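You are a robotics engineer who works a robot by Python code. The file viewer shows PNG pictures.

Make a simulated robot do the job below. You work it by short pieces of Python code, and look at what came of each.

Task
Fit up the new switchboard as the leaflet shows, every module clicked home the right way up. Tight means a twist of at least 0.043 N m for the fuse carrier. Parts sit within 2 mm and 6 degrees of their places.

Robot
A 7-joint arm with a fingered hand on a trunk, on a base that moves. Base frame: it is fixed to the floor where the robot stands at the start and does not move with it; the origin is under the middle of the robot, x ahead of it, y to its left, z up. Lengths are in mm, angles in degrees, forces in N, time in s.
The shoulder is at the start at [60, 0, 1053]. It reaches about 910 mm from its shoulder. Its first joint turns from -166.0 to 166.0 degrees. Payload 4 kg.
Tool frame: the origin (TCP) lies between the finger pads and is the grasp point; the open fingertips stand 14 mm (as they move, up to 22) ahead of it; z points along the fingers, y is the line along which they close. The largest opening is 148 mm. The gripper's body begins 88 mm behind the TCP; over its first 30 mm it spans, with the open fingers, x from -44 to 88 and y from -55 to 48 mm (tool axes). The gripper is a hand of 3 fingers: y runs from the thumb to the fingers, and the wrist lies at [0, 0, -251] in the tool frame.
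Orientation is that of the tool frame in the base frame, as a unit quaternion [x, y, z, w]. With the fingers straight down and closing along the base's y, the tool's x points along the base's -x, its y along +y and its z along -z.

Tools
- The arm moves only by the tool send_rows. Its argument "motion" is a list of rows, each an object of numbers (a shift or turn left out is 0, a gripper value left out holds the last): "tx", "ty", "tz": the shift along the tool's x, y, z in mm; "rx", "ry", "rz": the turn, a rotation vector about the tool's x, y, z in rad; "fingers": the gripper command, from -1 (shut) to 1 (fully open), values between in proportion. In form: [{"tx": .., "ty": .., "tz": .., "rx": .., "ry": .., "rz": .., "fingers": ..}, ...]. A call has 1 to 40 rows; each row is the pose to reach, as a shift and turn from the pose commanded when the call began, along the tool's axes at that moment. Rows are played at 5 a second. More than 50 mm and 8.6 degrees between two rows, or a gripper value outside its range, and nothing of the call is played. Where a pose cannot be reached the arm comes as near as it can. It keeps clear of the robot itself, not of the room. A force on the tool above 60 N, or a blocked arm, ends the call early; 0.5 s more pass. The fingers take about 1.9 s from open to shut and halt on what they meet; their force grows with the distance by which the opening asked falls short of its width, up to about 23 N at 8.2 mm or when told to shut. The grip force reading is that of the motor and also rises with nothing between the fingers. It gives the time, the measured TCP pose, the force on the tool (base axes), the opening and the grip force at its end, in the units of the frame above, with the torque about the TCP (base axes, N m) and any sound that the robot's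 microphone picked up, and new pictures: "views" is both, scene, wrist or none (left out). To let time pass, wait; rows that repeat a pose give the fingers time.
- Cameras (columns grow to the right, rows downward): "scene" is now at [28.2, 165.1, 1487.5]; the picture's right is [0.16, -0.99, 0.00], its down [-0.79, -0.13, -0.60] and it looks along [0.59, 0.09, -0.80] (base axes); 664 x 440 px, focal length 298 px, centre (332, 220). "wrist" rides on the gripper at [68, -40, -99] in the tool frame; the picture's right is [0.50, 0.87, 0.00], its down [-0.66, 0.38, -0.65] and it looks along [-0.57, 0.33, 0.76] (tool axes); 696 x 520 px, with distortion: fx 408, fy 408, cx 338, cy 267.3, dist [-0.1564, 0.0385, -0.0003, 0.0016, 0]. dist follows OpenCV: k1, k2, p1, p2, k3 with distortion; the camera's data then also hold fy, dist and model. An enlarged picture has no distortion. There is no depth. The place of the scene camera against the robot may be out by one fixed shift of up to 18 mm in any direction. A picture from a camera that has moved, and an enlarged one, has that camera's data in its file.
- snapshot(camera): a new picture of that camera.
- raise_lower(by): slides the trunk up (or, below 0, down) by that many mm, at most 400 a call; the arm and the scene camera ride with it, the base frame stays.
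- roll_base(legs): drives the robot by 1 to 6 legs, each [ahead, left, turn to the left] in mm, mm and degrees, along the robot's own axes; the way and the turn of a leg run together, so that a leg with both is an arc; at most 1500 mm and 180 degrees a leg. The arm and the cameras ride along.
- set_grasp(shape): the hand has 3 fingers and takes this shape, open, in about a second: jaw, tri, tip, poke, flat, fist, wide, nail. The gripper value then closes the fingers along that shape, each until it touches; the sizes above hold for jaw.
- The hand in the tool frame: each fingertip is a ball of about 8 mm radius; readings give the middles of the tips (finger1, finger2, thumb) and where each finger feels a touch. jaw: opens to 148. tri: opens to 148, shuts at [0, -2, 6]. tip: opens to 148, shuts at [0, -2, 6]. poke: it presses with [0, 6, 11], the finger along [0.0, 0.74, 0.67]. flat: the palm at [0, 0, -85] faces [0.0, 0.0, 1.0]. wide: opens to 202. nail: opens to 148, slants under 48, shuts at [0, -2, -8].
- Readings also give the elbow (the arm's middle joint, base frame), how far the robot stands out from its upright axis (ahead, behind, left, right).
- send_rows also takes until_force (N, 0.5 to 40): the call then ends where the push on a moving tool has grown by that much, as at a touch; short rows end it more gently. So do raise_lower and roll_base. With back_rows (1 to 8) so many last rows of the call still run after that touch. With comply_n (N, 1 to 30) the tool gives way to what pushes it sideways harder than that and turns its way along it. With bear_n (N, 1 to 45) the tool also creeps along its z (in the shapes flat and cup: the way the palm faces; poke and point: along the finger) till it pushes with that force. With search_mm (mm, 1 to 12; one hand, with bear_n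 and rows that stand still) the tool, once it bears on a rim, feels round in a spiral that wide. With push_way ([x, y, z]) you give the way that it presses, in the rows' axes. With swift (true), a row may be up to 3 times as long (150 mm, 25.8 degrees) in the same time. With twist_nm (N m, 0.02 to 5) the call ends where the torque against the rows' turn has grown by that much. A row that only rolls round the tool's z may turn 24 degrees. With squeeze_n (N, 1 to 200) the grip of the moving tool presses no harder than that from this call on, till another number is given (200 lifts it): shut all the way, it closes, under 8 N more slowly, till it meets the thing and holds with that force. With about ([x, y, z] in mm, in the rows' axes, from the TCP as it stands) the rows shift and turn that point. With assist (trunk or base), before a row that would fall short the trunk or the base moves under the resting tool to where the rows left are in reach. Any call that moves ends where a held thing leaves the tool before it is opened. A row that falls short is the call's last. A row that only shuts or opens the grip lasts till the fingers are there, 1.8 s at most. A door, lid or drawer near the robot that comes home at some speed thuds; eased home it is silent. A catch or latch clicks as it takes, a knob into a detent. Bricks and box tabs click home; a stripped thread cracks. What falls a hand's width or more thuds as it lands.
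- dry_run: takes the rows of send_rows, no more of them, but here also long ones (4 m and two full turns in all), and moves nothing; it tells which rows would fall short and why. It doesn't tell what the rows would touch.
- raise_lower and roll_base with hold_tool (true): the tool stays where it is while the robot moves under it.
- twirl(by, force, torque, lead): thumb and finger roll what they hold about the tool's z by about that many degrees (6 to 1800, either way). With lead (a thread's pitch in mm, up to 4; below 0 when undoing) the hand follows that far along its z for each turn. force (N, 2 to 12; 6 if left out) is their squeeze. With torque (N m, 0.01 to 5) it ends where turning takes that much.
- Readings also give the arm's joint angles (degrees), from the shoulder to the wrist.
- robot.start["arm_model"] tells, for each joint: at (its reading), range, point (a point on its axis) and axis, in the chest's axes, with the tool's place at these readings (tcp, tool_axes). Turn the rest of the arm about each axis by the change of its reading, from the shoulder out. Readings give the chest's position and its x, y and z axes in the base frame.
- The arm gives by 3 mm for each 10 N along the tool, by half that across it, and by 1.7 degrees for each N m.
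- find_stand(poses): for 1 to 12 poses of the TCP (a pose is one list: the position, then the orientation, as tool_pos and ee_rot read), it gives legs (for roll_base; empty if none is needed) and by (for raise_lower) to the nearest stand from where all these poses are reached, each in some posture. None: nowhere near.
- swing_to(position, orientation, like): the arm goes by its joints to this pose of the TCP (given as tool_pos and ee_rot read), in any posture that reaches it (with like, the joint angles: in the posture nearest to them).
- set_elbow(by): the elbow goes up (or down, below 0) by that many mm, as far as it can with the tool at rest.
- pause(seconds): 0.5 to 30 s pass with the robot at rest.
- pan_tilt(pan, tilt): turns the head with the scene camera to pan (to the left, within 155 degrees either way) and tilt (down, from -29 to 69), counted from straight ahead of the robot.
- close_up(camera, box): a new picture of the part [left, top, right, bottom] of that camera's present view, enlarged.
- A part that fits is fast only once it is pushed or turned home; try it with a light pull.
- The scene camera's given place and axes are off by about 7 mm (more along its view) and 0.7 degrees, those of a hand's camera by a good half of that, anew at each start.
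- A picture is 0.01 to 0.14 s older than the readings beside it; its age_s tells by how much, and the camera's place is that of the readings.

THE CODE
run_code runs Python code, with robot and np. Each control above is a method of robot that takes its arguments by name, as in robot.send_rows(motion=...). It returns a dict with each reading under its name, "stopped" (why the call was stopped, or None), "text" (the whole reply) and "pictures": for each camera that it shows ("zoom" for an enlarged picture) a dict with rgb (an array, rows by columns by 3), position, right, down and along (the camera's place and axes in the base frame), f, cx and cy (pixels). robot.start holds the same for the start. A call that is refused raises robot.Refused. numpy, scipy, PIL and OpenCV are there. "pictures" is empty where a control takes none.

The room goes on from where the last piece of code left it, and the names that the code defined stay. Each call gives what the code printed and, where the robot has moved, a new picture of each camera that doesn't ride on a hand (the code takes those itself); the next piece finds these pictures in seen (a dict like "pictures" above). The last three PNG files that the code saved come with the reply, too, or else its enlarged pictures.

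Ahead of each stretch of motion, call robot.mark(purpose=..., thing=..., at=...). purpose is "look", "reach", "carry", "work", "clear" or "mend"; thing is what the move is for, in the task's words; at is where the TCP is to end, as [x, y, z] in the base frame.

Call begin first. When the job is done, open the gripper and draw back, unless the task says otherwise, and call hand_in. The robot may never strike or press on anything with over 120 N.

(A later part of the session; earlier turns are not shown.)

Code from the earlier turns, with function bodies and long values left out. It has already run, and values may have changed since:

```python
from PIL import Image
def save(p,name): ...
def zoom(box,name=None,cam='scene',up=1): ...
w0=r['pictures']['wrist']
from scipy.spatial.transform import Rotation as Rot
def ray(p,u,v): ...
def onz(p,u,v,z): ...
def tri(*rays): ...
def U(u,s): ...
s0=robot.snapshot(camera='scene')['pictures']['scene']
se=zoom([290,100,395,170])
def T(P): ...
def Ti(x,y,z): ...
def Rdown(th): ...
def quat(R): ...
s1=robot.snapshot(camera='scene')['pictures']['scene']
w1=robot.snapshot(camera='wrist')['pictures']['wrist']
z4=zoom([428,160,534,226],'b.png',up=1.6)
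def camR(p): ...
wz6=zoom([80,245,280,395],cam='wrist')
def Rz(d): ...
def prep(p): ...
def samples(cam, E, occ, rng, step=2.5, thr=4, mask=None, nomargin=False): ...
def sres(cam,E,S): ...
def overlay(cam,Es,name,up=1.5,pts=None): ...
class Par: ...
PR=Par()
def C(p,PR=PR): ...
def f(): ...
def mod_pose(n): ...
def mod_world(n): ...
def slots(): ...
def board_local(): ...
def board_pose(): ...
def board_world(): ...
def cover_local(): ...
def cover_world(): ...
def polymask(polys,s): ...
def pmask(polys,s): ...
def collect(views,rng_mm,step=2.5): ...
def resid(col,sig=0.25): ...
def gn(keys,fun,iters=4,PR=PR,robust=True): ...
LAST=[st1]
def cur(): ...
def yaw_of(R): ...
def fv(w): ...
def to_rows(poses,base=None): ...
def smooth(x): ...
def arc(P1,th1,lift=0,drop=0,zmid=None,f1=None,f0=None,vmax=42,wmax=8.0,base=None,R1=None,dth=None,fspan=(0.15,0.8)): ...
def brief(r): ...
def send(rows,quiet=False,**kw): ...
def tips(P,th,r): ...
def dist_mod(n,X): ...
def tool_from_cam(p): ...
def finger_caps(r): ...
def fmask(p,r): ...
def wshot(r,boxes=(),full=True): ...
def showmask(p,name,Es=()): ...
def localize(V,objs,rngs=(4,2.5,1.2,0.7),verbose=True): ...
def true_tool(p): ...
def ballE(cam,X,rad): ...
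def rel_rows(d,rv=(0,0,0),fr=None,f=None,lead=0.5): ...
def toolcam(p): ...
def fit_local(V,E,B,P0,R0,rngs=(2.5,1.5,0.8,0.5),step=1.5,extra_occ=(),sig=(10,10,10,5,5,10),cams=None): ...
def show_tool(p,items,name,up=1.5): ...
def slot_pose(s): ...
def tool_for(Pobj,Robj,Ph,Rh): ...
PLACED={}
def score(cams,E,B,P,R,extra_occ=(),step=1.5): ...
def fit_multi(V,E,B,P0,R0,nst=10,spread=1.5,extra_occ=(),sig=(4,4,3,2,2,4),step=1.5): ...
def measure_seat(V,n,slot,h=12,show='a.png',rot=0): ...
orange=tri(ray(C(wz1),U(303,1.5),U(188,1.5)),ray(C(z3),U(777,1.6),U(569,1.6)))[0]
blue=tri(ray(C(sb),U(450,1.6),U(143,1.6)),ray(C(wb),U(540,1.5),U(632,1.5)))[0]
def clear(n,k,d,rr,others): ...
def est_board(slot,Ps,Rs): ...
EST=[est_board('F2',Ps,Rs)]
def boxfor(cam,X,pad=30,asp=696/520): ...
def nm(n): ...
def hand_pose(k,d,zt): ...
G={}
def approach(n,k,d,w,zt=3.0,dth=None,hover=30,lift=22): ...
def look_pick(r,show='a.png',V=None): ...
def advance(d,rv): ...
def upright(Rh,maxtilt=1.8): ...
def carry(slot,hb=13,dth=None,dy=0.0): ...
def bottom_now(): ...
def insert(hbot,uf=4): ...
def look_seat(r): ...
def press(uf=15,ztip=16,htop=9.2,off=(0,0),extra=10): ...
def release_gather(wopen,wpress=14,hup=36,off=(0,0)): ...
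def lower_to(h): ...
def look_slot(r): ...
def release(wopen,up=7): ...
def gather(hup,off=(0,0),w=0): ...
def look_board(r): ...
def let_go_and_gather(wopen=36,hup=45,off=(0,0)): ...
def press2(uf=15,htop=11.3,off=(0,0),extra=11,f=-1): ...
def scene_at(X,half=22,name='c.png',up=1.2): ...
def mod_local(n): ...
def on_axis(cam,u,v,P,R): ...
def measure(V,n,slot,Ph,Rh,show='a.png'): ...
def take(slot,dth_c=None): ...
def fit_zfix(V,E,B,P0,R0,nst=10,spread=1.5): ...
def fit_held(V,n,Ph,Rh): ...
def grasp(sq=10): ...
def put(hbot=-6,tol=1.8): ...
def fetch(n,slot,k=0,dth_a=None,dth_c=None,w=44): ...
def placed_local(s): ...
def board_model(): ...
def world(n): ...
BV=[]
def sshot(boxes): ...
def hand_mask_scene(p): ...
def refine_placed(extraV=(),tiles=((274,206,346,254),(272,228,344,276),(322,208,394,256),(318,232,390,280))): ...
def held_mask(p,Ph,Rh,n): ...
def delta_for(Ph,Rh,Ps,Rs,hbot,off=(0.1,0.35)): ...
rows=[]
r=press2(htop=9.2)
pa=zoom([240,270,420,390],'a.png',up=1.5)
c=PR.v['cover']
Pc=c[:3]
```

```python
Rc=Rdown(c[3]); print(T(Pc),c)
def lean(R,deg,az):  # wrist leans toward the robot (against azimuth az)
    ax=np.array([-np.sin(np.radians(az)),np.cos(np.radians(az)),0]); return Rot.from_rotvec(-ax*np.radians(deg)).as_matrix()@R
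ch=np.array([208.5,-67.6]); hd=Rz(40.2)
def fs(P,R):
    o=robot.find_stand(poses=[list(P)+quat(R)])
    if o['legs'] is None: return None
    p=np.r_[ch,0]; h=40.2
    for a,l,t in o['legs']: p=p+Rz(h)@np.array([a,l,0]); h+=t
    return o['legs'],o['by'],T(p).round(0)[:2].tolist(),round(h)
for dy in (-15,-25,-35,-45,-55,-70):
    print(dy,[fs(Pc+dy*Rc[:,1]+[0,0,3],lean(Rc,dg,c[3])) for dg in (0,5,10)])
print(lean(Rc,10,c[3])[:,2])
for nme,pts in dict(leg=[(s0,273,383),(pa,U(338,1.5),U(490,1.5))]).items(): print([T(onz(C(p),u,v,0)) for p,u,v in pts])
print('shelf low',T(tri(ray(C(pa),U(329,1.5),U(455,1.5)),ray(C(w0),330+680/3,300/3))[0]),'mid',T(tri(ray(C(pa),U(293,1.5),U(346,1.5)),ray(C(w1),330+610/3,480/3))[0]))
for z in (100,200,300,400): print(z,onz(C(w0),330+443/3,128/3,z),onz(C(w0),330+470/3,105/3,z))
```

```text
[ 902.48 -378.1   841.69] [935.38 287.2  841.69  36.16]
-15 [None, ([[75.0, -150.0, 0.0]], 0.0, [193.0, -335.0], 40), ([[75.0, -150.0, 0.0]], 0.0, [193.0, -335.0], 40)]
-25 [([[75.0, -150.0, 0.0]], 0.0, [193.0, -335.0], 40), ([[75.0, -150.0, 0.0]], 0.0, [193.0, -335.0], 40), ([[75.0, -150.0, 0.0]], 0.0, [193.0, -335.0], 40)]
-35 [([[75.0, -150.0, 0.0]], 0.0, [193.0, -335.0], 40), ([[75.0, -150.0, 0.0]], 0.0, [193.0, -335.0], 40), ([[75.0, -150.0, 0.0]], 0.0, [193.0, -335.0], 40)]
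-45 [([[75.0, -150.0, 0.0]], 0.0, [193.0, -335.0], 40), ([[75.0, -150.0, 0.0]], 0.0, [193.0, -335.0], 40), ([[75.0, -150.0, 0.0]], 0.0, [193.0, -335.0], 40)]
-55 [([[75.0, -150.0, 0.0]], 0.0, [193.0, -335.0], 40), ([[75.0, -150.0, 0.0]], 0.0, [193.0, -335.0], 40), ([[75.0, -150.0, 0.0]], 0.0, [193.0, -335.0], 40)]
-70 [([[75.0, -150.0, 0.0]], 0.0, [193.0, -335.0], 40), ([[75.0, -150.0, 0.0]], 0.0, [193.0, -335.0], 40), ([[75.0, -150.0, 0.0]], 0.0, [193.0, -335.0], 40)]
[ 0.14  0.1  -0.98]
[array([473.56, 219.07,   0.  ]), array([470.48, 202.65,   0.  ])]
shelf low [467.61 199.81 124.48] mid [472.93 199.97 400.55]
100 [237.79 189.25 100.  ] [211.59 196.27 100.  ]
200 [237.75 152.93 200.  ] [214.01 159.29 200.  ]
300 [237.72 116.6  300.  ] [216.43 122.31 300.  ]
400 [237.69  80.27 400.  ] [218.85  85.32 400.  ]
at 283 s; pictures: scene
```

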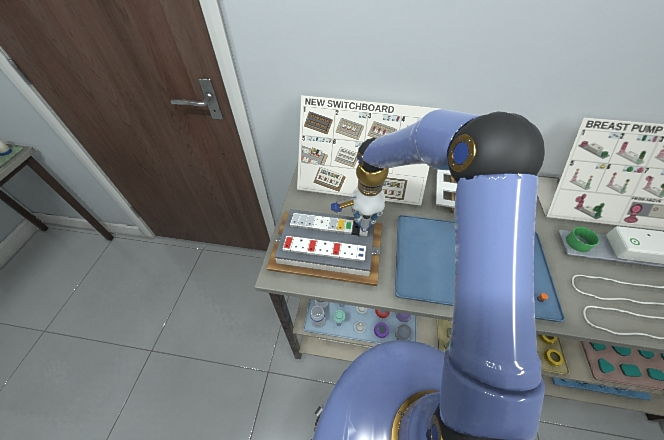

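```python
c=PR.v['cover']; Pc=c[:3].copy(); Rcl=Rz(c[3]-90); zb=Pc[2]-7.35
for nme,pts in dict(L=[(228,524),(266,524),(227,171),(258,175)],R=[(757,611),(796,614),(697,240),(738,245)]).items():
    print(nme,[((onz(C(z4),U(u,1.6),U(v,1.6),zb)-Pc)@Rcl)[:2] for u,v in pts])
print('batten foot',tri(ray(C(z4),U(756,1.6),U(637,1.6)),ray(C(se),U(826,1.6),U(459,1.6))))
for nme,(a,b) in dict(BR=((305,165),(422,205)),TR=((275,68),(442,108)),BL=((177,214),(297,188)),TL=((122,107),(302,95))).items():
    X,e=tri(ray(C(s0),*a),ray(C(s1),*b)); print(nme,T(X),np.round(e,1))
print(PR.v['csh'],T(board_pose()[0]),T(blue),T(orange))
for nme,(a,b) in dict(pumpBL=((395,126),(550,217)),pumpTL=((379,38),(584,117))).items():
    X,e=tri(ray(C(s0),*a),ray(C(s1),*b)); print(nme,T(X),np.round(e,1))
```

```text
L [array([ -88.43, -103.44]), array([ -76.66, -100.71]), array([-87.33,  62.89]), array([-76.76,  63.26])]
R [array([  71.16, -102.57]), array([  82.79, -101.08]), array([69.72, 64.1 ]), array([83.17, 64.72])]
batten foot (array([905.05, 166.78, 815.75]), [0.6844883302946231, 0.6844883302946033])
BR [ 831.16 -197.19  816.02] [2. 2.]
TR [ 982.1  -197.2  1078.26] [1.5 1.5]
BL [817.98 223.64 835.14] [1. 1.]
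TL [ 953.52  216.25 1096.49] [0.6 0.6]
[268.19 178.33 226.35  45.95  41.93   7.35] [614.72  83.28 870.03] [ 727.9  -488.    837.42] [ 543.03 -496.03  843.36]
pumpBL [ 867.29 -615.14  797.85] [5. 5.]
pumpTL [1010.09 -597.63 1072.5 ] [1.7 1.7]
at 283 s; pictures: none, as the robot has not moved
```

```python
SX=-34.; TCPY=-56.
def cover_grasp_pose(Pc,Rcl,zt): return Pc+Rcl@np.array([SX,TCPY,zt]), Rdown(np.degrees(np.arctan2(Rcl[1,1],Rcl[0,1]))+60)
Pg,Rg=cover_grasp_pose(Pc,Rcl,4); shift=Rz(40.2)@np.array([65,-103,0.]); Pmid=Pg+[0,0,48]-shift; print(T(Pg),T(Pmid),yaw_of(Rg))
robot.mark(purpose='reach',thing='cover plate',at=[float(v) for v in Pg])
path=arc(Pmid,yaw_of(Rg),lift=20,drop=0,zmid=935,base=EST[0],f1=fv(60)); rows=to_rows(path,EST[0]); t=robot.dry_run(motion=rows)['text']; print(len(rows),t, np.array([T(p[0]) for p in path]))
if t.startswith('every row'):
    r=send(rows)
    r=robot.roll_base(legs=[[65,-103,0]]); LAST[0]=r; print(r['text'])
```

```text
[ 848.75 -340.61  845.69] [ 783.03 -238.07  893.69] 96.16010058045984
12 every row is in reach
fingertips at the last pose, as now bent (base frame): [[747.0, 320.0, 888.0], [758.0, 321.0, 889.0], [753.0, 311.0, 889.0]] [[ 658.15  -16.99  905.61]
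 [ 660.09  -20.43  919.67]
 [ 670.75  -39.31  921.49]
 [ 684.65  -63.91  919.56]
 [ 700.39  -91.76  915.89]
 [ 717.63 -122.29  911.15]
 [ 736.01 -154.83  905.81]
 [ 751.98 -183.09  901.22]
 [ 764.66 -205.55  897.8 ]
 [ 774.06 -222.19  895.51]
 [ 780.18 -233.01  894.22]
 [ 783.03 -238.07  893.69]]
t: 286.0 | tool_pos: [752.3, 315.3, 897.0] | ee_rot: [-0.052, 0.999, -0.001, 0.001] | contact_force: [-0.4, -0.3, -0.6] | moment: [-0.01, -0.04, 0.0] | grip_width: 59.4 | finger_force: 0.0 | fingertips: [[33.2, 18.9, 5.7], [-33.2, 19.2, 5.6], [0.0, -37.8, 6.0]] | joint angles: [20.0, 61.5, 30.0, 61.2, -29.4, 64.1, -46.4] | joints allow a turn about the tool's z of: [250.0, -140.0]
t: 287.6
tool_pos: [867.3, 281.9, 894.6]
ee_rot: [-0.053, 0.999, -0.001, 0.001]
contact_force: [0.2, -1.0, -0.2]
moment: [-0.01, -0.03, -0.02]
grip_width: 59.4
finger_force: 0.0
shape: jaw
fingertips: [[33.2, 18.9, 5.7], [-33.2, 19.2, 5.6], [0.0, -37.8, 6.0]]
joint angles: [19.9, 61.5, 30.0, 61.3, -29.4, 64.0, -46.2]
elbow: [656.9, 62.5, 1258.6]
trunk travel left (down, up): [-561.0, 29.0]
robot x, y, heading: [326.9, -101.4, 40.3]
stands out: [736.0, 342.0, 338.0, 296.0]
chest position: [324.5, -102.2, 1124.4]
chest axes: [[0.7611, 0.6486, -0.0002], [-0.6486, 0.7611, -0.0001], [0.0, 0.0002, 1.0]]
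head pan, tilt: [9.1, 53.4]
at 288 s; pictures: scene
```

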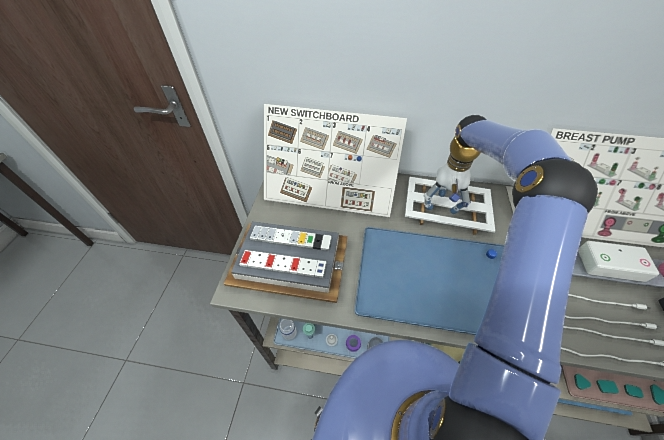

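```python
EST[0]=cur()
S=sshot([(228,216,300,264),(226,240,298,288),(280,220,352,268),(276,244,348,292)])
for s in PLACED:
    if 'o_'+s not in PR.v: PR.add('o_'+s,[0,0.5,0,0],[.3,.3,.1,.5])
objs=['board']+['@'+s for s in PLACED]; localize(S,objs); BV.append((S,objs))
ks=list({'n_'+V[0]['shot'] for V,_ in BV})+['o_'+s for s in PLACED]
for k in ks:
    if k.startswith('n_'): PR.prior[k]=(PR.v[k].copy(),PR.prior[k][1])
for rng in (1.0,0.7,0.5):
    col=collect([(p,o) for V,o in BV for p in V],rng,step=2); gn(ks,lambda:resid(col),iters=2)
print('residual',np.median(abs(resid(col,1))).round(3),{s:np.round(PR.v['o_'+s],2).tolist() for s in PLACED})
p=zoom([220,212,352,300],'c.png',up=1.6)
r=robot.set_grasp(shape='wide'); LAST[0]=r; brief(r)
V=wshot(r,[(0,0,400,300),(296,0,696,300),(148,150,548,450)]); save(V[0],'a.png')
```

```text
loc n_s118 [ 1.03  0.81  2.54 -0.02  0.18  0.05] 3397 0.097
residual 0.089 {'F2': [-0.59, 0.4, -0.01, 0.07], 'F4': [-0.33, 0.37, 0.02, 0.09], 'F6': [-0.01, 0.26, 0.19, 0.04], 'F1': [-0.69, 0.06, 0.04, -0.26], 'F3': [-0.39, 0.29, 0.0, 0.18], 'F5': [-0.13, 0.71, -0.03, 0.1], 'F7': [0.16, 0.69, 0.18, 0.05], 'B4': [-0.42, 0.46, -0.08, 0.33], 'B1': [-0.75, 0.71, 0.01, -0.54], 'B2': [-0.74, 0.82, 0.02, 0.24], 'B3': [-0.74, 0.74, 0.05, -0.28], 'B5': [-0.28, 0.88, -0.05, 0.2], 'B6': [-0.16, 0.87, -0.15, 0.17], 'B7': [0.01, 0.71, -0.01, 0.31], 'B8': [0.3, -0.01, -0.02, -1.18], 'B9': [0.06, 0.82, -0.0, 0.04]}
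t: 288.6 | tool_pos: [867.0, 281.9, 894.6] | ee_rot: [-0.053, 0.999, -0.001, 0.001] | contact_force: [0.8, -0.8, -0.3] | moment: [0.02, 0.0, 0.04] | grip_width: 172.7 | finger_force: 0.0 | fingertips: [[93.3, 54.4, -10.3], [-94.0, 55.3, -11.1], [-0.5, -106.2, -8.9]] | joint angles: [19.9, 61.5, 30.0, 61.3, -29.4, 64.0, -46.2]
at 289 s; pictures: scene, c.png, a.png
```

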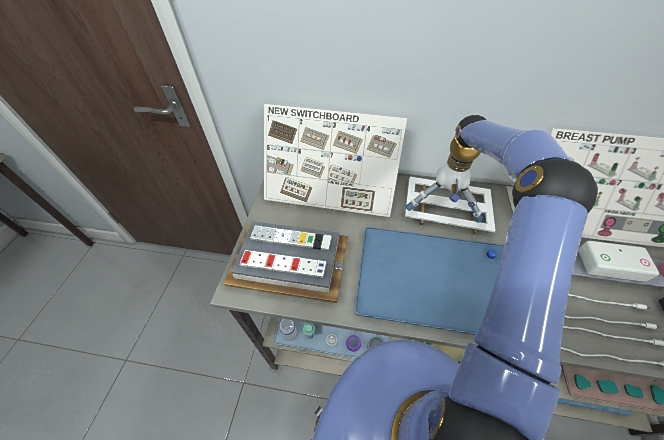

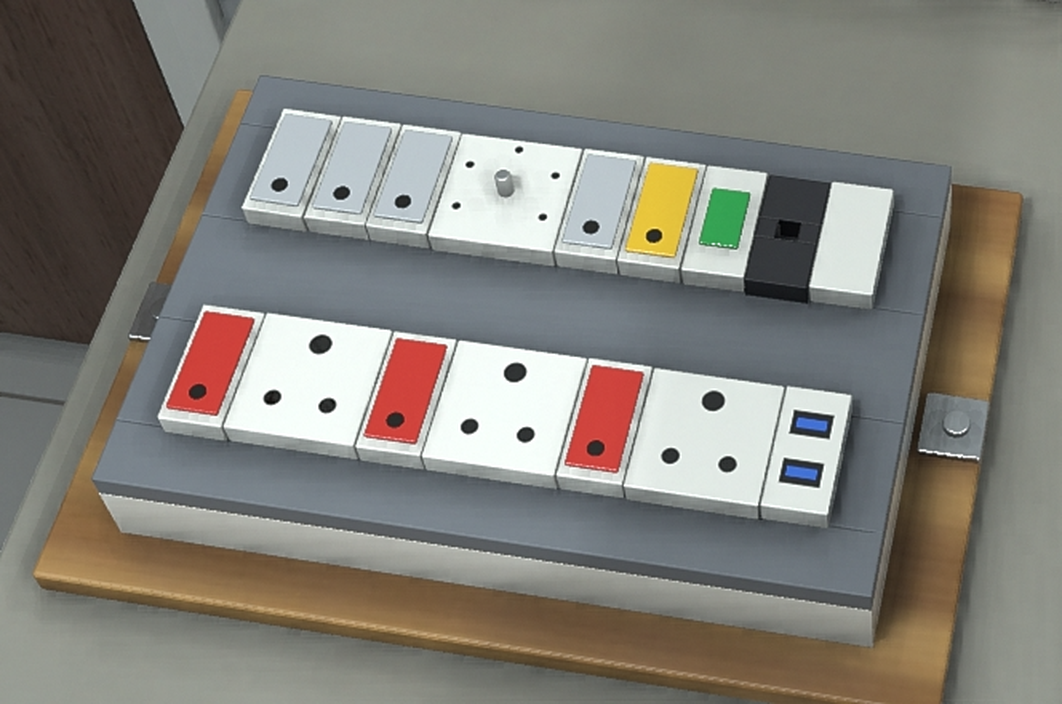

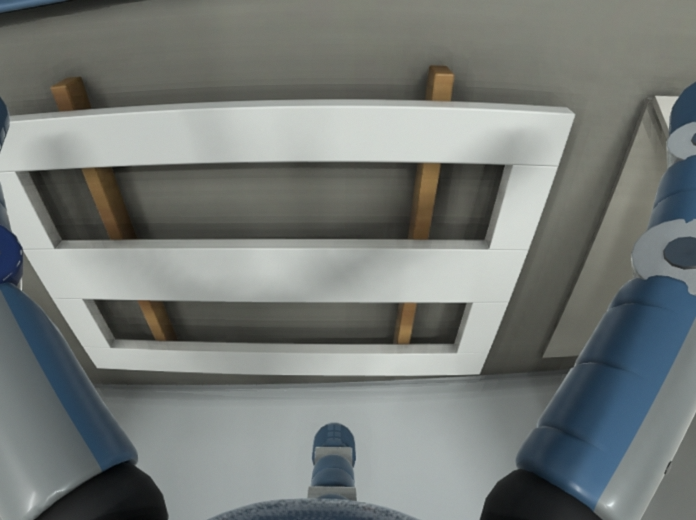

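```python
for p in V: p['mask']=None
for p in V: p['mask']=pmask([[(0,80),(25,240),(140,460),(140,520),(0,520)],[(696,70),(660,120),(628,260),(510,470),(696,520)]],1.0) if p is V[0] else None
localize(V,['cover'],rngs=(5,3,1.5,0.8,0.5))
kk='n_'+V[0]['shot']; PR.prior[kk]=(PR.v[kk].copy(),np.ones(6)*5)
for rng in (0.8,0.5):
    col=collect([(p,['cover']) for p in V+[z4,se,wz6]],rng,step=1.5); gn([kk,'csh'],lambda:resid(col),iters=2)
print(PR.v['csh'],PR.v[kk],np.median(abs(resid(col,1))))
overlay(C(V[1]),[world('cover')[0]],'a.png')
P,R=true_tool(V[0]); EST[0]=(P,R); Pg,Rg=cover_grasp_pose(Pc,Rcl,0); print('tool in cover frame',(P-Pc)@Rcl,yaw_of(R))
d=R.T@(Pg+[0,0,24]-P); rv=Rot.from_matrix(R.T@Rg).as_rotvec(); print(d,np.degrees(rv))
r=send(rel_rows(d,rv,f=0.74),views='wrist'); advance(d,rv); save(r['pictures']['wrist'],'b.png')
```

```text
loc n_w119 [-0.24 -2.87 -0.56  0.09  0.03 -0.06] 959 0.102
[268.23 178.14 226.36  46.11  41.97   7.42] [-0.2  -2.72 -0.59  0.08  0.04 -0.07] 0.0800673004955043
tool in cover frame [-37.12 -58.84  53.22] 95.92823930676383
[-3.98 -1.2  29.23] [-0.13  0.08 -0.23]
t: 290.0 | tool_pos: [869.5, 281.6, 864.7] | ee_rot: [-0.053, 0.999, -0.001, 0.001] | contact_force: [0.0, 0.5, 0.4] | moment: [-0.01, 0.0, -0.06] | grip_width: 177.8 | finger_force: 0.1 | fingertips: [[83.0, 47.7, -2.8], [-81.5, 47.7, -3.1], [-0.2, -96.8, -3.7]] | joint angles: [19.5, 64.6, 29.0, 60.3, -30.0, 61.8, -46.5] | joints allow a turn about the tool's z of: [250.0, -140.0]
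at 290 s; pictures: scene, a.png, b.png
```

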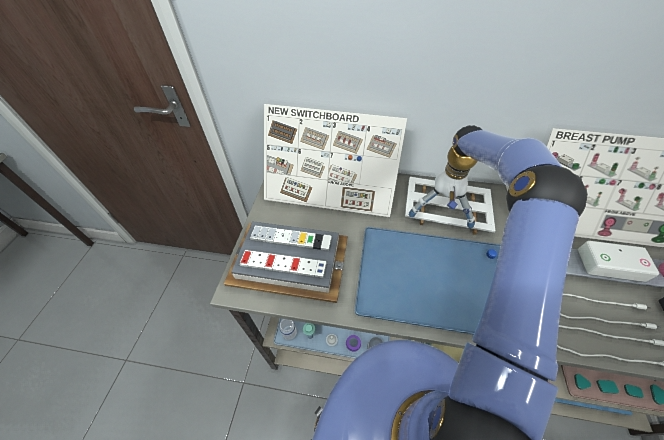

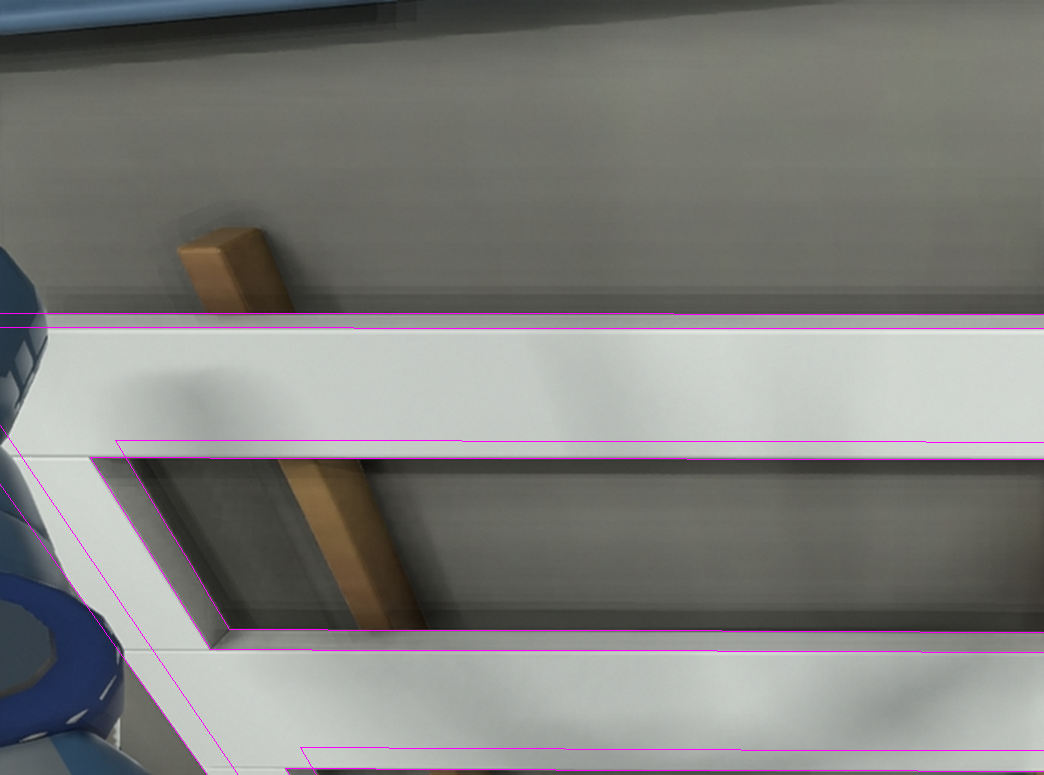

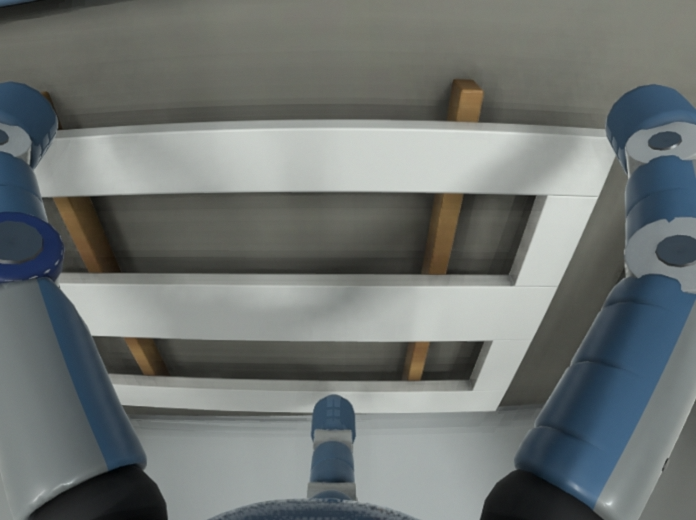

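```python
def fmask_wide(p,r):
    return fmask(p,r)
V=wshot(r,[(0,50,400,350),(296,50,696,350),(148,180,548,480)])
localize(V,['cover'],rngs=(4,2.5,1.5,0.8,0.5)); P,R=true_tool(V[0]); EST[0]=(P,R); print('tool in cover frame',(P-Pc)@Rcl,yaw_of(R))
TCPY=-57.; Pg,Rg=cover_grasp_pose(Pc,Rcl,2.5); d=R.T@(Pg-P); rv=Rot.from_matrix(R.T@Rg).as_rotvec(); print(d,np.degrees(rv))
rows=rel_rows(d,rv,f=0.74); rows.append(dict(rows[-1],fingers=-1))
r=send(rows,squeeze_n=14,views='wrist'); advance(d,rv)
def cover_in_hand(r,P0,R0,name='a.png',occ=()):
    V=wshot(r,[(0,50,400,350),(296,50,696,350),(148,180,548,480)]); E,B=cover_local()
    Ph,Rh,q=fit_multi(V,E,B,P0,R0,nst=8,spread=1.5,step=3,sig=(4,4,3,1,1,1),extra_occ=occ)
    if name: show_tool(V[0],[(E,Ph,Rh)],name)
    t=np.array(r['fingertips']); print('cover in hand',Ph,q,'tips in cover frame',((t-Ph)@Rh).round(1).tolist(),'tilt',np.degrees(np.arccos(-Rh[2,2])).round(2))
    return V,Ph,Rh
V,Ph,Rh=cover_in_hand(r,Rg.T@(Pc-Pg),Rg.T@Rcl)
s_=robot.snapshot(camera='scene'); p=zoom([395,160,505,236],'c.png',up=1.5)
```

```text
loc n_w120 [ 1.18 -0.66 -0.65  0.   -0.04  0.05] 830 0.072
tool in cover frame [-34.11 -56.26  23.9 ] 95.94018987494188
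[ 0.6  -0.4  21.41] [-0.18  0.06 -0.22]
t: 293.0 | tool_pos: [868.6, 281.3, 842.8] | ee_rot: [-0.057, 0.998, 0.002, -0.002] | contact_force: [-0.2, -0.2, -0.3] | moment: [0.04, 0.0, -0.02] | grip_width: 144.0 | finger_force: 0.0 | fingertips: [[69.6, 40.1, 6.0], [-72.7, 43.1, 5.4], [-0.5, -77.0, 4.9]] | touch: [-, [-65.2, 38.5, 1.8], [-5.9, -72.6, 4.0]] | joint angles: [19.5, 66.8, 28.6, 59.9, -30.1, 60.0, -47.2] | joints allow a turn about the tool's z of: [250.0, -140.0]
cover in hand [-66.47  -0.1    2.3 ] (1304, 0.085, 0.82, 6) tips in cover frame [[-102.8, -97.8, -2.9], [-34.3, 27.0, -3.0], [33.7, -95.5, -2.5]] tilt 0.32
at 293 s; pictures: scene, a.png, c.png
```

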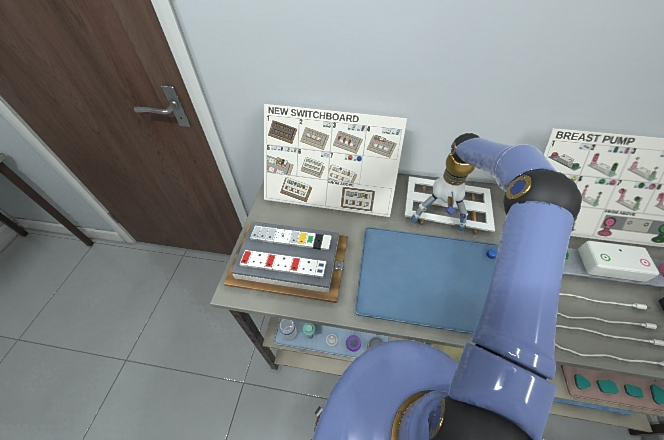

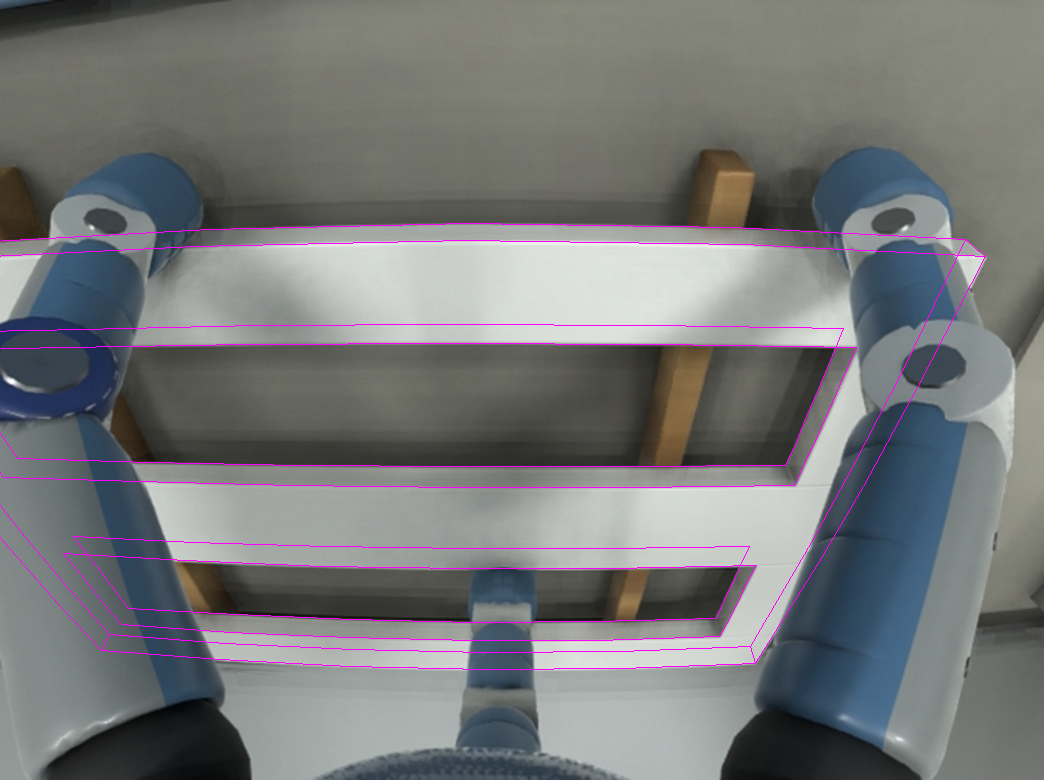

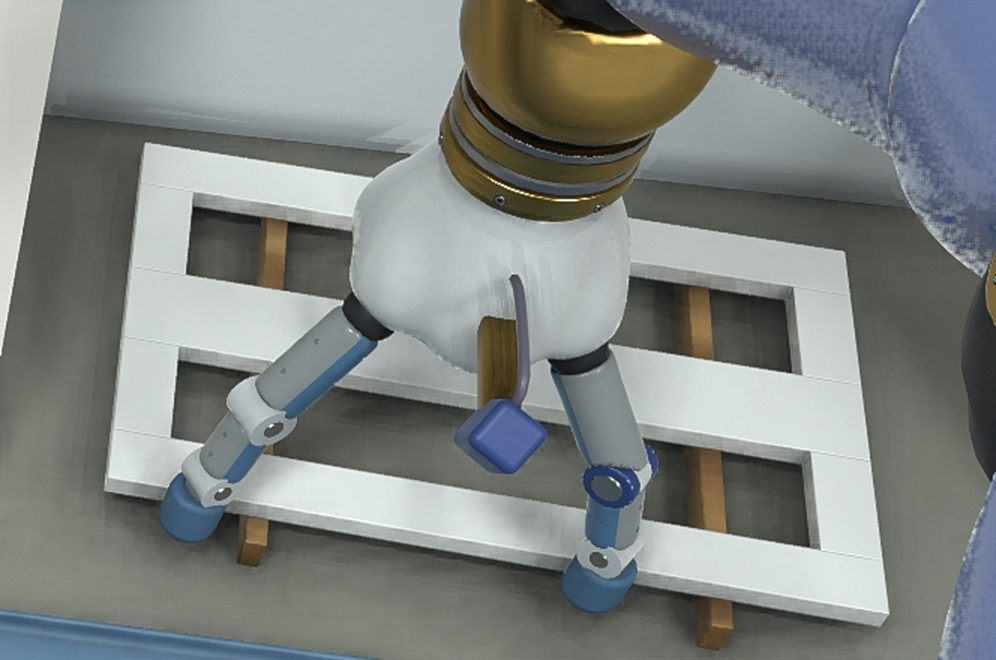

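```python
r=robot.pause(seconds=0.5); LAST[0]=r; brief(r)
V,Ph,Rh=cover_in_hand(r,Ph,Rh)
```

```text
t: 293.5 | tool_pos: [868.5, 281.4, 842.8] | ee_rot: [-0.057, 0.998, 0.002, -0.003] | contact_force: [-0.1, 0.1, -0.2] | mean force: [-0.18, -0.23, 0.04] | moment: [0.01, -0.05, -0.03] | grip_width: 143.9 | finger_force: 0.1 | fingertips: [[69.6, 40.1, 6.0], [-75.9, 44.1, 3.1], [-0.1, -72.5, 5.3]] | touch: [-, -, [-5.7, -68.3, 4.0]] | joint angles: [19.5, 66.8, 28.6, 59.8, -30.1, 60.1, -47.2]
cover in hand [-68.02   2.98   2.2 ] (1309, 0.081, 0.82, 4) tips in cover frame [[-100.6, -101.0, -3.0], [-31.8, 27.3, -0.8], [31.7, -96.5, -2.9]] tilt 0.33
at 294 s; pictures: scene, a.png
```

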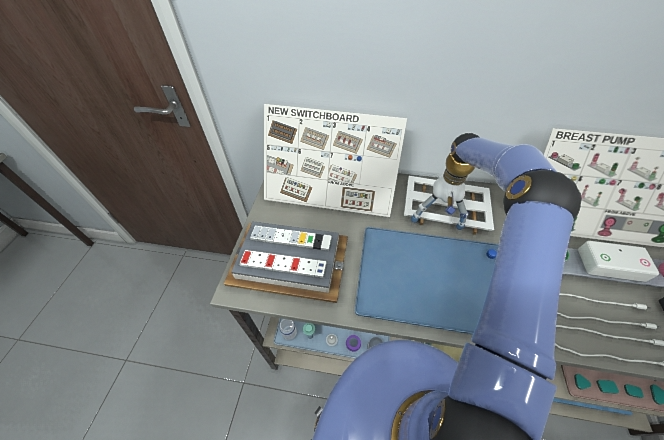

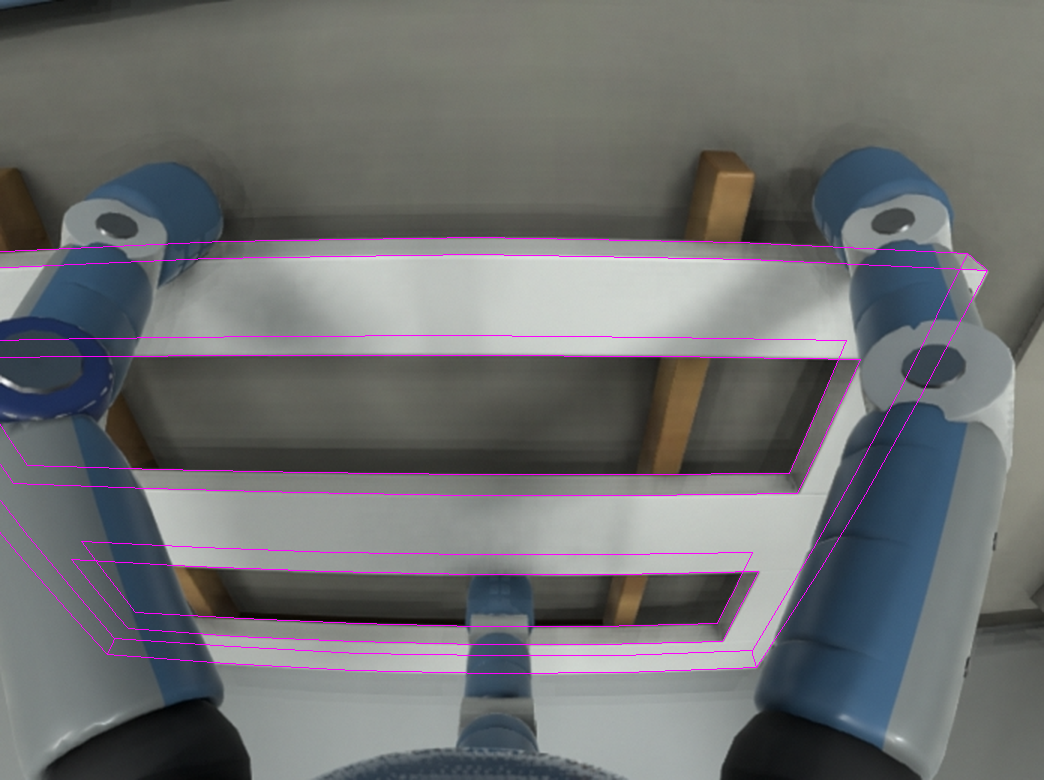

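```python
r=robot.pause(seconds=1.0); LAST[0]=r; brief(r)
V,Ph,Rh=cover_in_hand(r,Ph,Rh)
```

```text
t: 294.5 | tool_pos: [868.3, 280.8, 845.2] | ee_rot: [-0.056, 0.998, 0.003, -0.002] | contact_force: [0.0, -0.1, 1.4] | mean force: [-0.08, 0.2, 0.85] | moment: [-0.03, -0.1, -0.04] | grip_width: 138.4 | finger_force: 14.0 | fingertips: [[58.1, 30.8, 10.3], [-73.6, 43.1, 3.6], [-0.1, -65.5, 8.8]] | touch: [[53.6, 32.5, 8.3], [-68.7, 40.0, 3.5], [-5.0, -63.9, 6.0]] | joint angles: [19.5, 66.7, 28.6, 59.8, -30.1, 60.1, -47.1]
cover in hand [-68.     4.67   3.18] (1216, 0.078, 0.82, 6) tips in cover frame [[-87.1, -94.9, -6.4], [-30.1, 24.5, -0.4], [25.4, -94.3, -5.4]] tilt 0.33
at 294 s; pictures: scene, a.png
```

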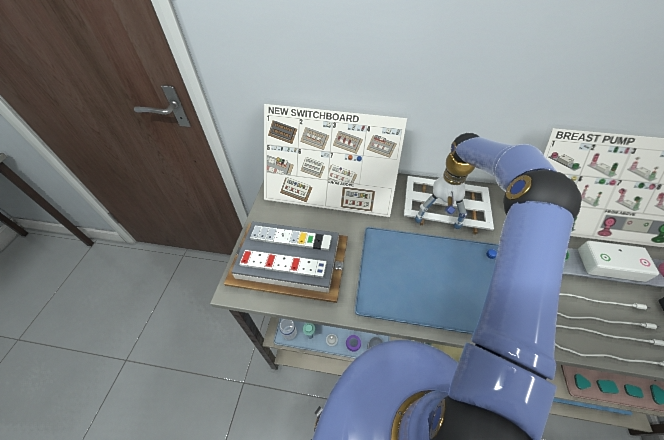

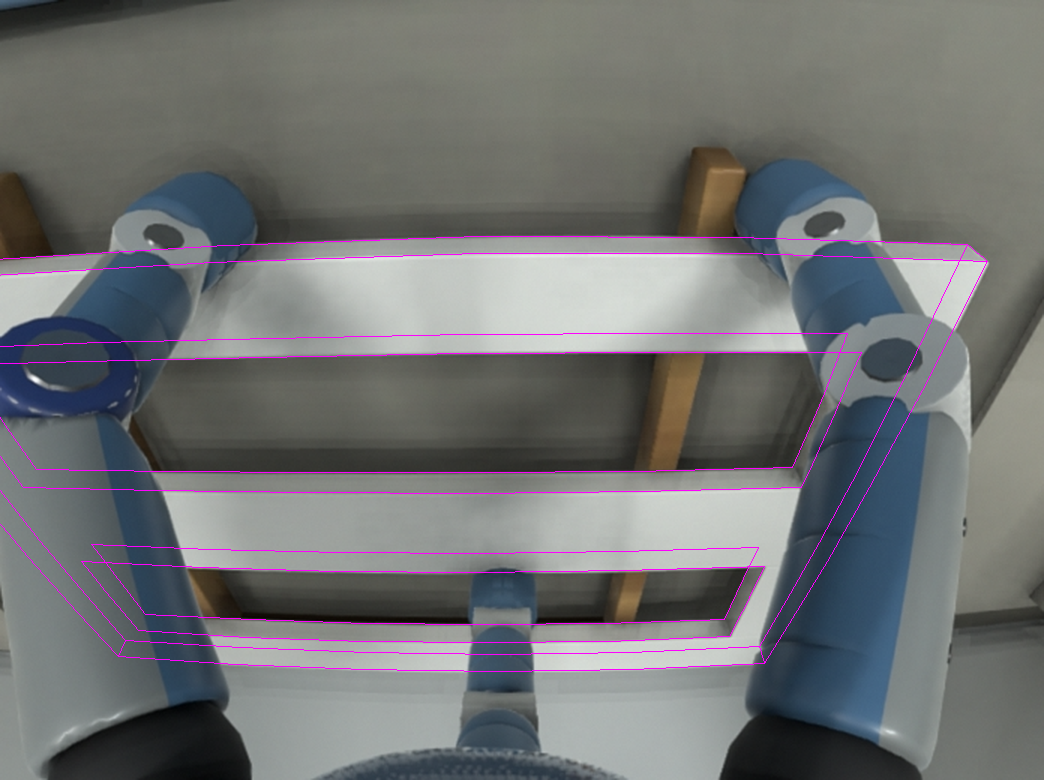

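```python
robot.mark(purpose='carry',thing='cover plate',at=[float(v) for v in board_pose()[0]+board_pose()[1]@np.array([SX,-57,12])])
r=send([dict(tz=-2.5),dict(tz=-7),dict(tz=-11)],views='wrist'); advance((0,0,-11),(0,0,0))
V,Ph,Rh=cover_in_hand(r,Ph,Rh); p=zoom([395,160,505,236],'c.png',up=1.5)
```

```text
t: 295.6 | tool_pos: [869.5, 282.2, 855.8] | ee_rot: [-0.057, 0.998, 0.002, -0.002] | contact_force: [0.3, 0.2, -2.2] | moment: [-0.04, 0.05, 0.03] | grip_width: 134.4 | finger_force: 14.1 | fingertips: [[56.1, 28.0, 9.1], [-73.6, 43.1, 3.6], [0.6, -64.7, 8.0]] | touch: [[50.7, 31.3, 8.3], [-68.6, 41.1, 2.9], [-5.1, -61.6, 6.2]] | joint angles: [19.5, 65.6, 28.8, 60.0, -29.8, 61.0, -47.2] | joints allow a turn about the tool's z of: [250.0, -140.0]
cover in hand [-68.28   5.17   3.9 ] (1211, 0.076, 0.84, 6) tips in cover frame [[-83.5, -94.9, -5.8], [-29.8, 24.1, 0.2], [24.5, -95.0, -4.3]] tilt 0.3
at 296 s; pictures: scene, a.png, c.png
```

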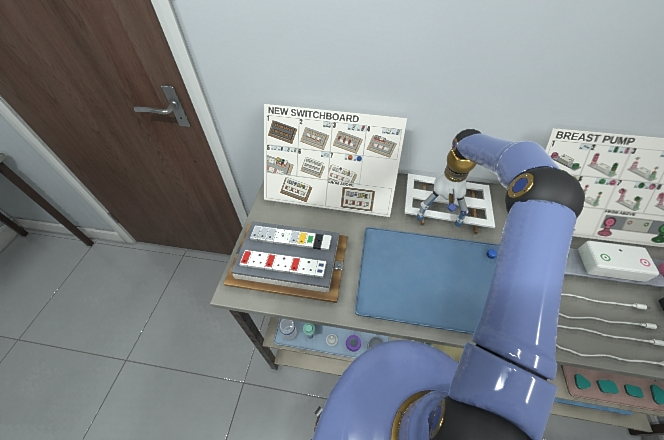

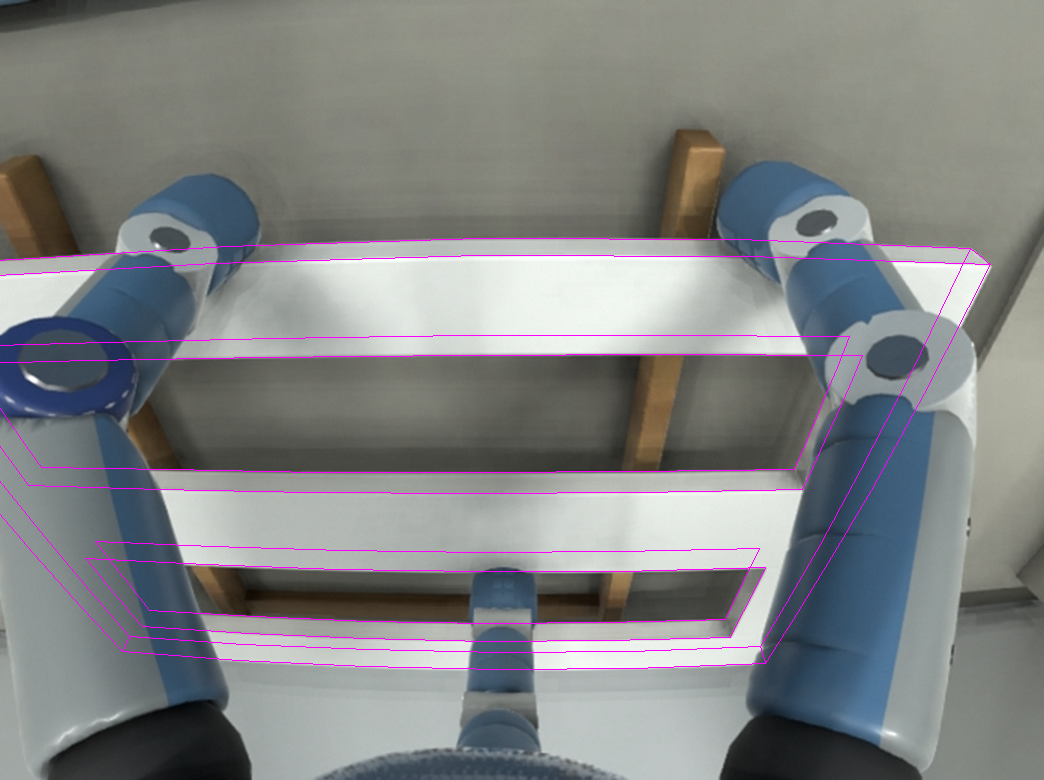

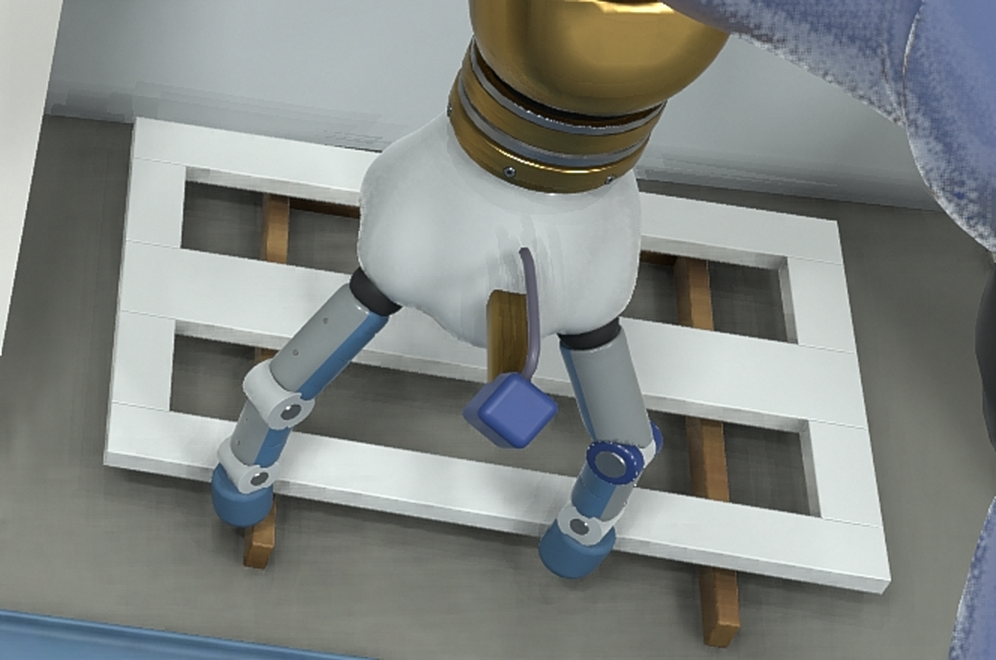

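```python
r=robot.pause(seconds=1.0); LAST[0]=r; brief(r)
Ph0,Rh0=Ph.copy(),Rh.copy(); V,Ph,Rh=cover_in_hand(r,Ph,Rh,name=None); print(Rh0.T@(Ph-Ph0),Rot.from_matrix(Rh0.T@Rh).as_rotvec(degrees=True))
```

```text
t: 296.6 | tool_pos: [869.3, 282.2, 855.5] | ee_rot: [-0.057, 0.998, 0.002, -0.002] | contact_force: [0.4, -0.2, -1.7] | mean force: [-0.14, -0.12, -0.97] | moment: [-0.03, 0.1, 0.02] | grip_width: 134.4 | finger_force: 13.8 | fingertips: [[54.9, 26.3, 9.2], [-73.6, 43.4, 4.5], [0.6, -64.7, 8.0]] | touch: [[50.0, 30.9, 7.5], [-69.3, 41.4, 2.1], [-4.2, -61.7, 5.5]] | joint angles: [19.5, 65.6, 28.8, 60.0, -29.8, 61.0, -47.2]
cover in hand [-68.88   4.84   3.78] (1201, 0.062, 0.86, 7) tips in cover frame [[-81.4, -95.7, -5.5], [-30.8, 23.7, -0.8], [24.6, -95.2, -4.0]] tilt 0.15
[0.59 0.34 0.12] [ 0.23 -0.12 -0.38]
at 297 s; pictures: scene, 502_zoom.png, 503_zoom.png, 504_zoom.png
```

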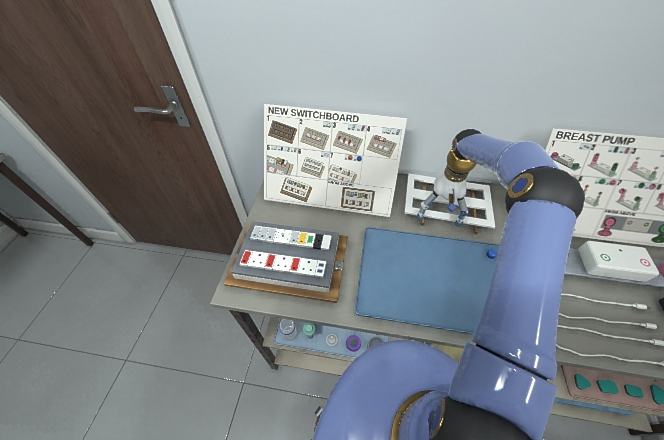

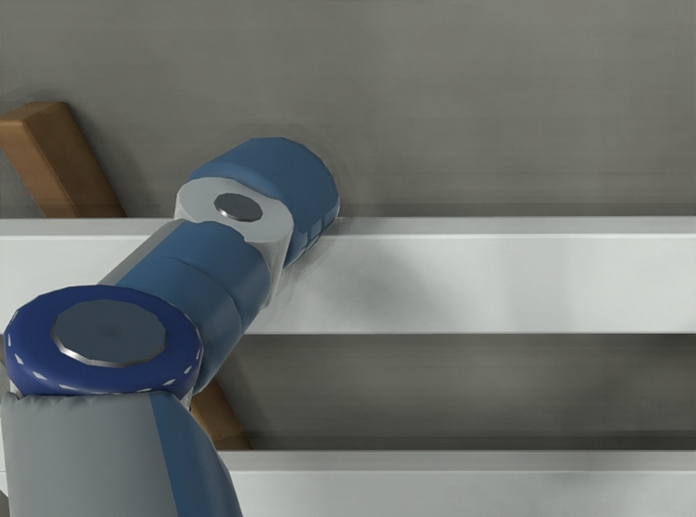

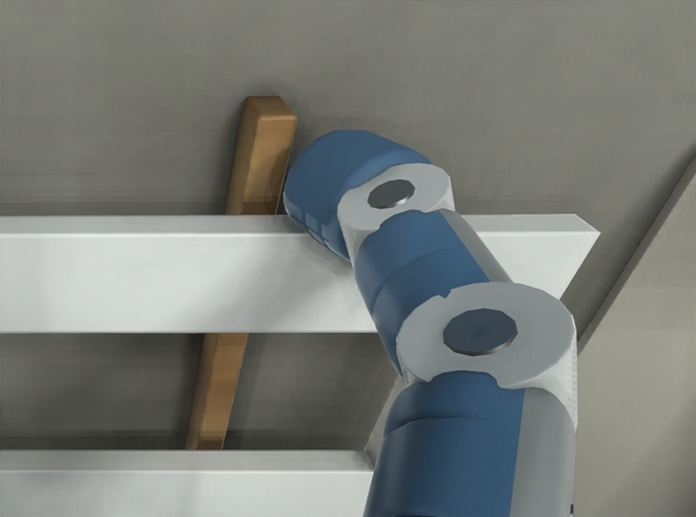

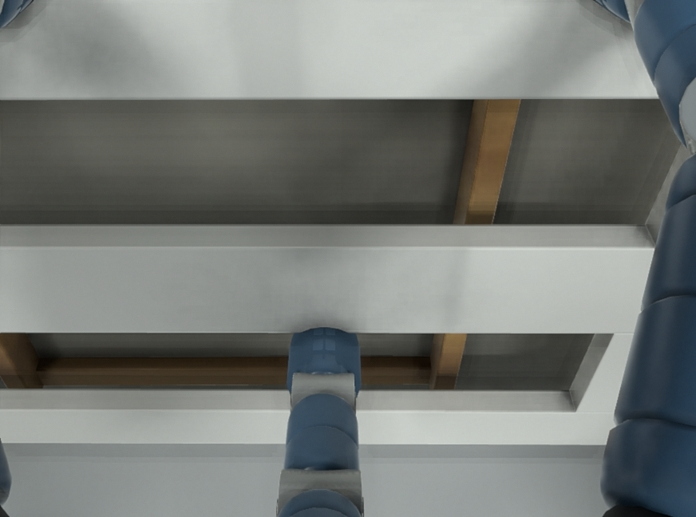

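```python
from scipy.interpolate import PchipInterpolator
def follow(way,R0,R1,vmax=36,acc=7,rspan=(0.1,0.95)):
    way=np.array(way); s=np.r_[0,np.cumsum(np.linalg.norm(np.diff(way,axis=0),axis=1))]
    pts=PchipInterpolator(s,way)(np.linspace(0,s[-1],400)); ds=np.linalg.norm(np.diff(pts,axis=0),axis=1); L=np.r_[0,np.cumsum(ds)]
    v=np.minimum(vmax,np.minimum(np.sqrt(2*acc*L+9),np.sqrt(2*acc*0.8*(L[-1]-L)+9)))[1:]; Tt=np.r_[0,np.cumsum(ds/v)]; n=int(np.ceil(Tt[-1]))
    rv=Rot.from_matrix(R0.T@R1).as_rotvec(); out=[]
    for t in np.linspace(0,Tt[-1],n+1)[1:]:
        a=smooth((t/Tt[-1]-rspan[0])/(rspan[1]-rspan[0])); out.append((np.array([np.interp(t,Tt,pts[:,i]) for i in range(3)]),R0@Rot.from_rotvec(rv*a).as_matrix()))
    return out
CTH=PR.v['csh'][5]; COFF=np.array([-0.28,0.55])   # the module rows' middle in my board frame
def cover_target(tilt,h,dx=0,dy=0):
    """cover pose in the board frame: front window's front bottom edge at its final y, the underside h over the frame's front edge"""
    Rt=Rot.from_rotvec([np.radians(tilt),0,0]).as_matrix(); e=np.array([0,-65.0,-CTH])
    E_=np.array([COFF[0]+dx,COFF[1]-65.0+dy,h+20.5*np.tan(np.radians(tilt))]); return E_-Rt@e,Rt
P,R=cur(); P=(P+tool_from_cam(V[0])[0])/2; EST[0]=(P,R); Pc0,Rc0=P+R@Ph,R@Rh
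Pb,Rb=board_pose(); Pl,Rl=cover_target(6.3,14); Pc1,Rc1=Pb+Rb@Pl,Rb@Rl; a0=T(Pc0); a1=T(Pc1); print(a0,a1)
way=[Pc0,Ti(a0[0]-10,a0[1],892),Ti(805,a0[1],918),Ti(705,-335,926),Ti(632,-160,926),Ti(a1[0],35,922),Ti(a1[0],a1[1]-2,a1[2]+8),Pc1]
path=[tool_for(p,R_,Ph,Rh)+(None,) for p,R_ in follow(way,Rc0,Rc1)]; rows=to_rows(path,EST[0]); t=robot.dry_run(motion=rows)['text']; print(len(rows),t)
print(np.array([T(p+R_@(Ph+Rh@np.array([-134,89,0]))) for p,R_,_ in path]).round(0).tolist())
```

```text
[ 909.26 -373.74  851.75] [614.06  83.56 900.81]
25 every row is in reach
fingertips at the last pose, as now bent (base frame): [[293.0, 459.0, 883.0], [417.0, 495.0, 901.0], [363.0, 377.0, 884.0]]
[[1004.0, -244.0, 861.0], [1002.0, -244.0, 875.0], [993.0, -244.0, 895.0], [968.0, -246.0, 907.0], [935.0, -247.0, 914.0], [900.0, -244.0, 920.0], [866.0, -235.0, 924.0], [833.0, -224.0, 927.0], [802.0, -207.0, 929.0], [778.0, -181.0, 930.0], [760.0, -150.0, 930.0], [747.0, -117.0, 931.0], [737.0, -83.0, 931.0], [728.0, -49.0, 932.0], [719.0, -14.0, 933.0], [713.0, 20.0, 933.0], [708.0, 56.0, 933.0], [706.0, 91.0, 933.0], [704.0, 125.0, 932.0], [703.0, 156.0, 932.0], [702.0, 181.0, 930.0], [702.0, 200.0, 927.0], [702.0, 213.0, 922.0], [702.0, 218.0, 914.0], [702.0, 218.0, 911.0]]
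at 297 s; pictures: scene
```

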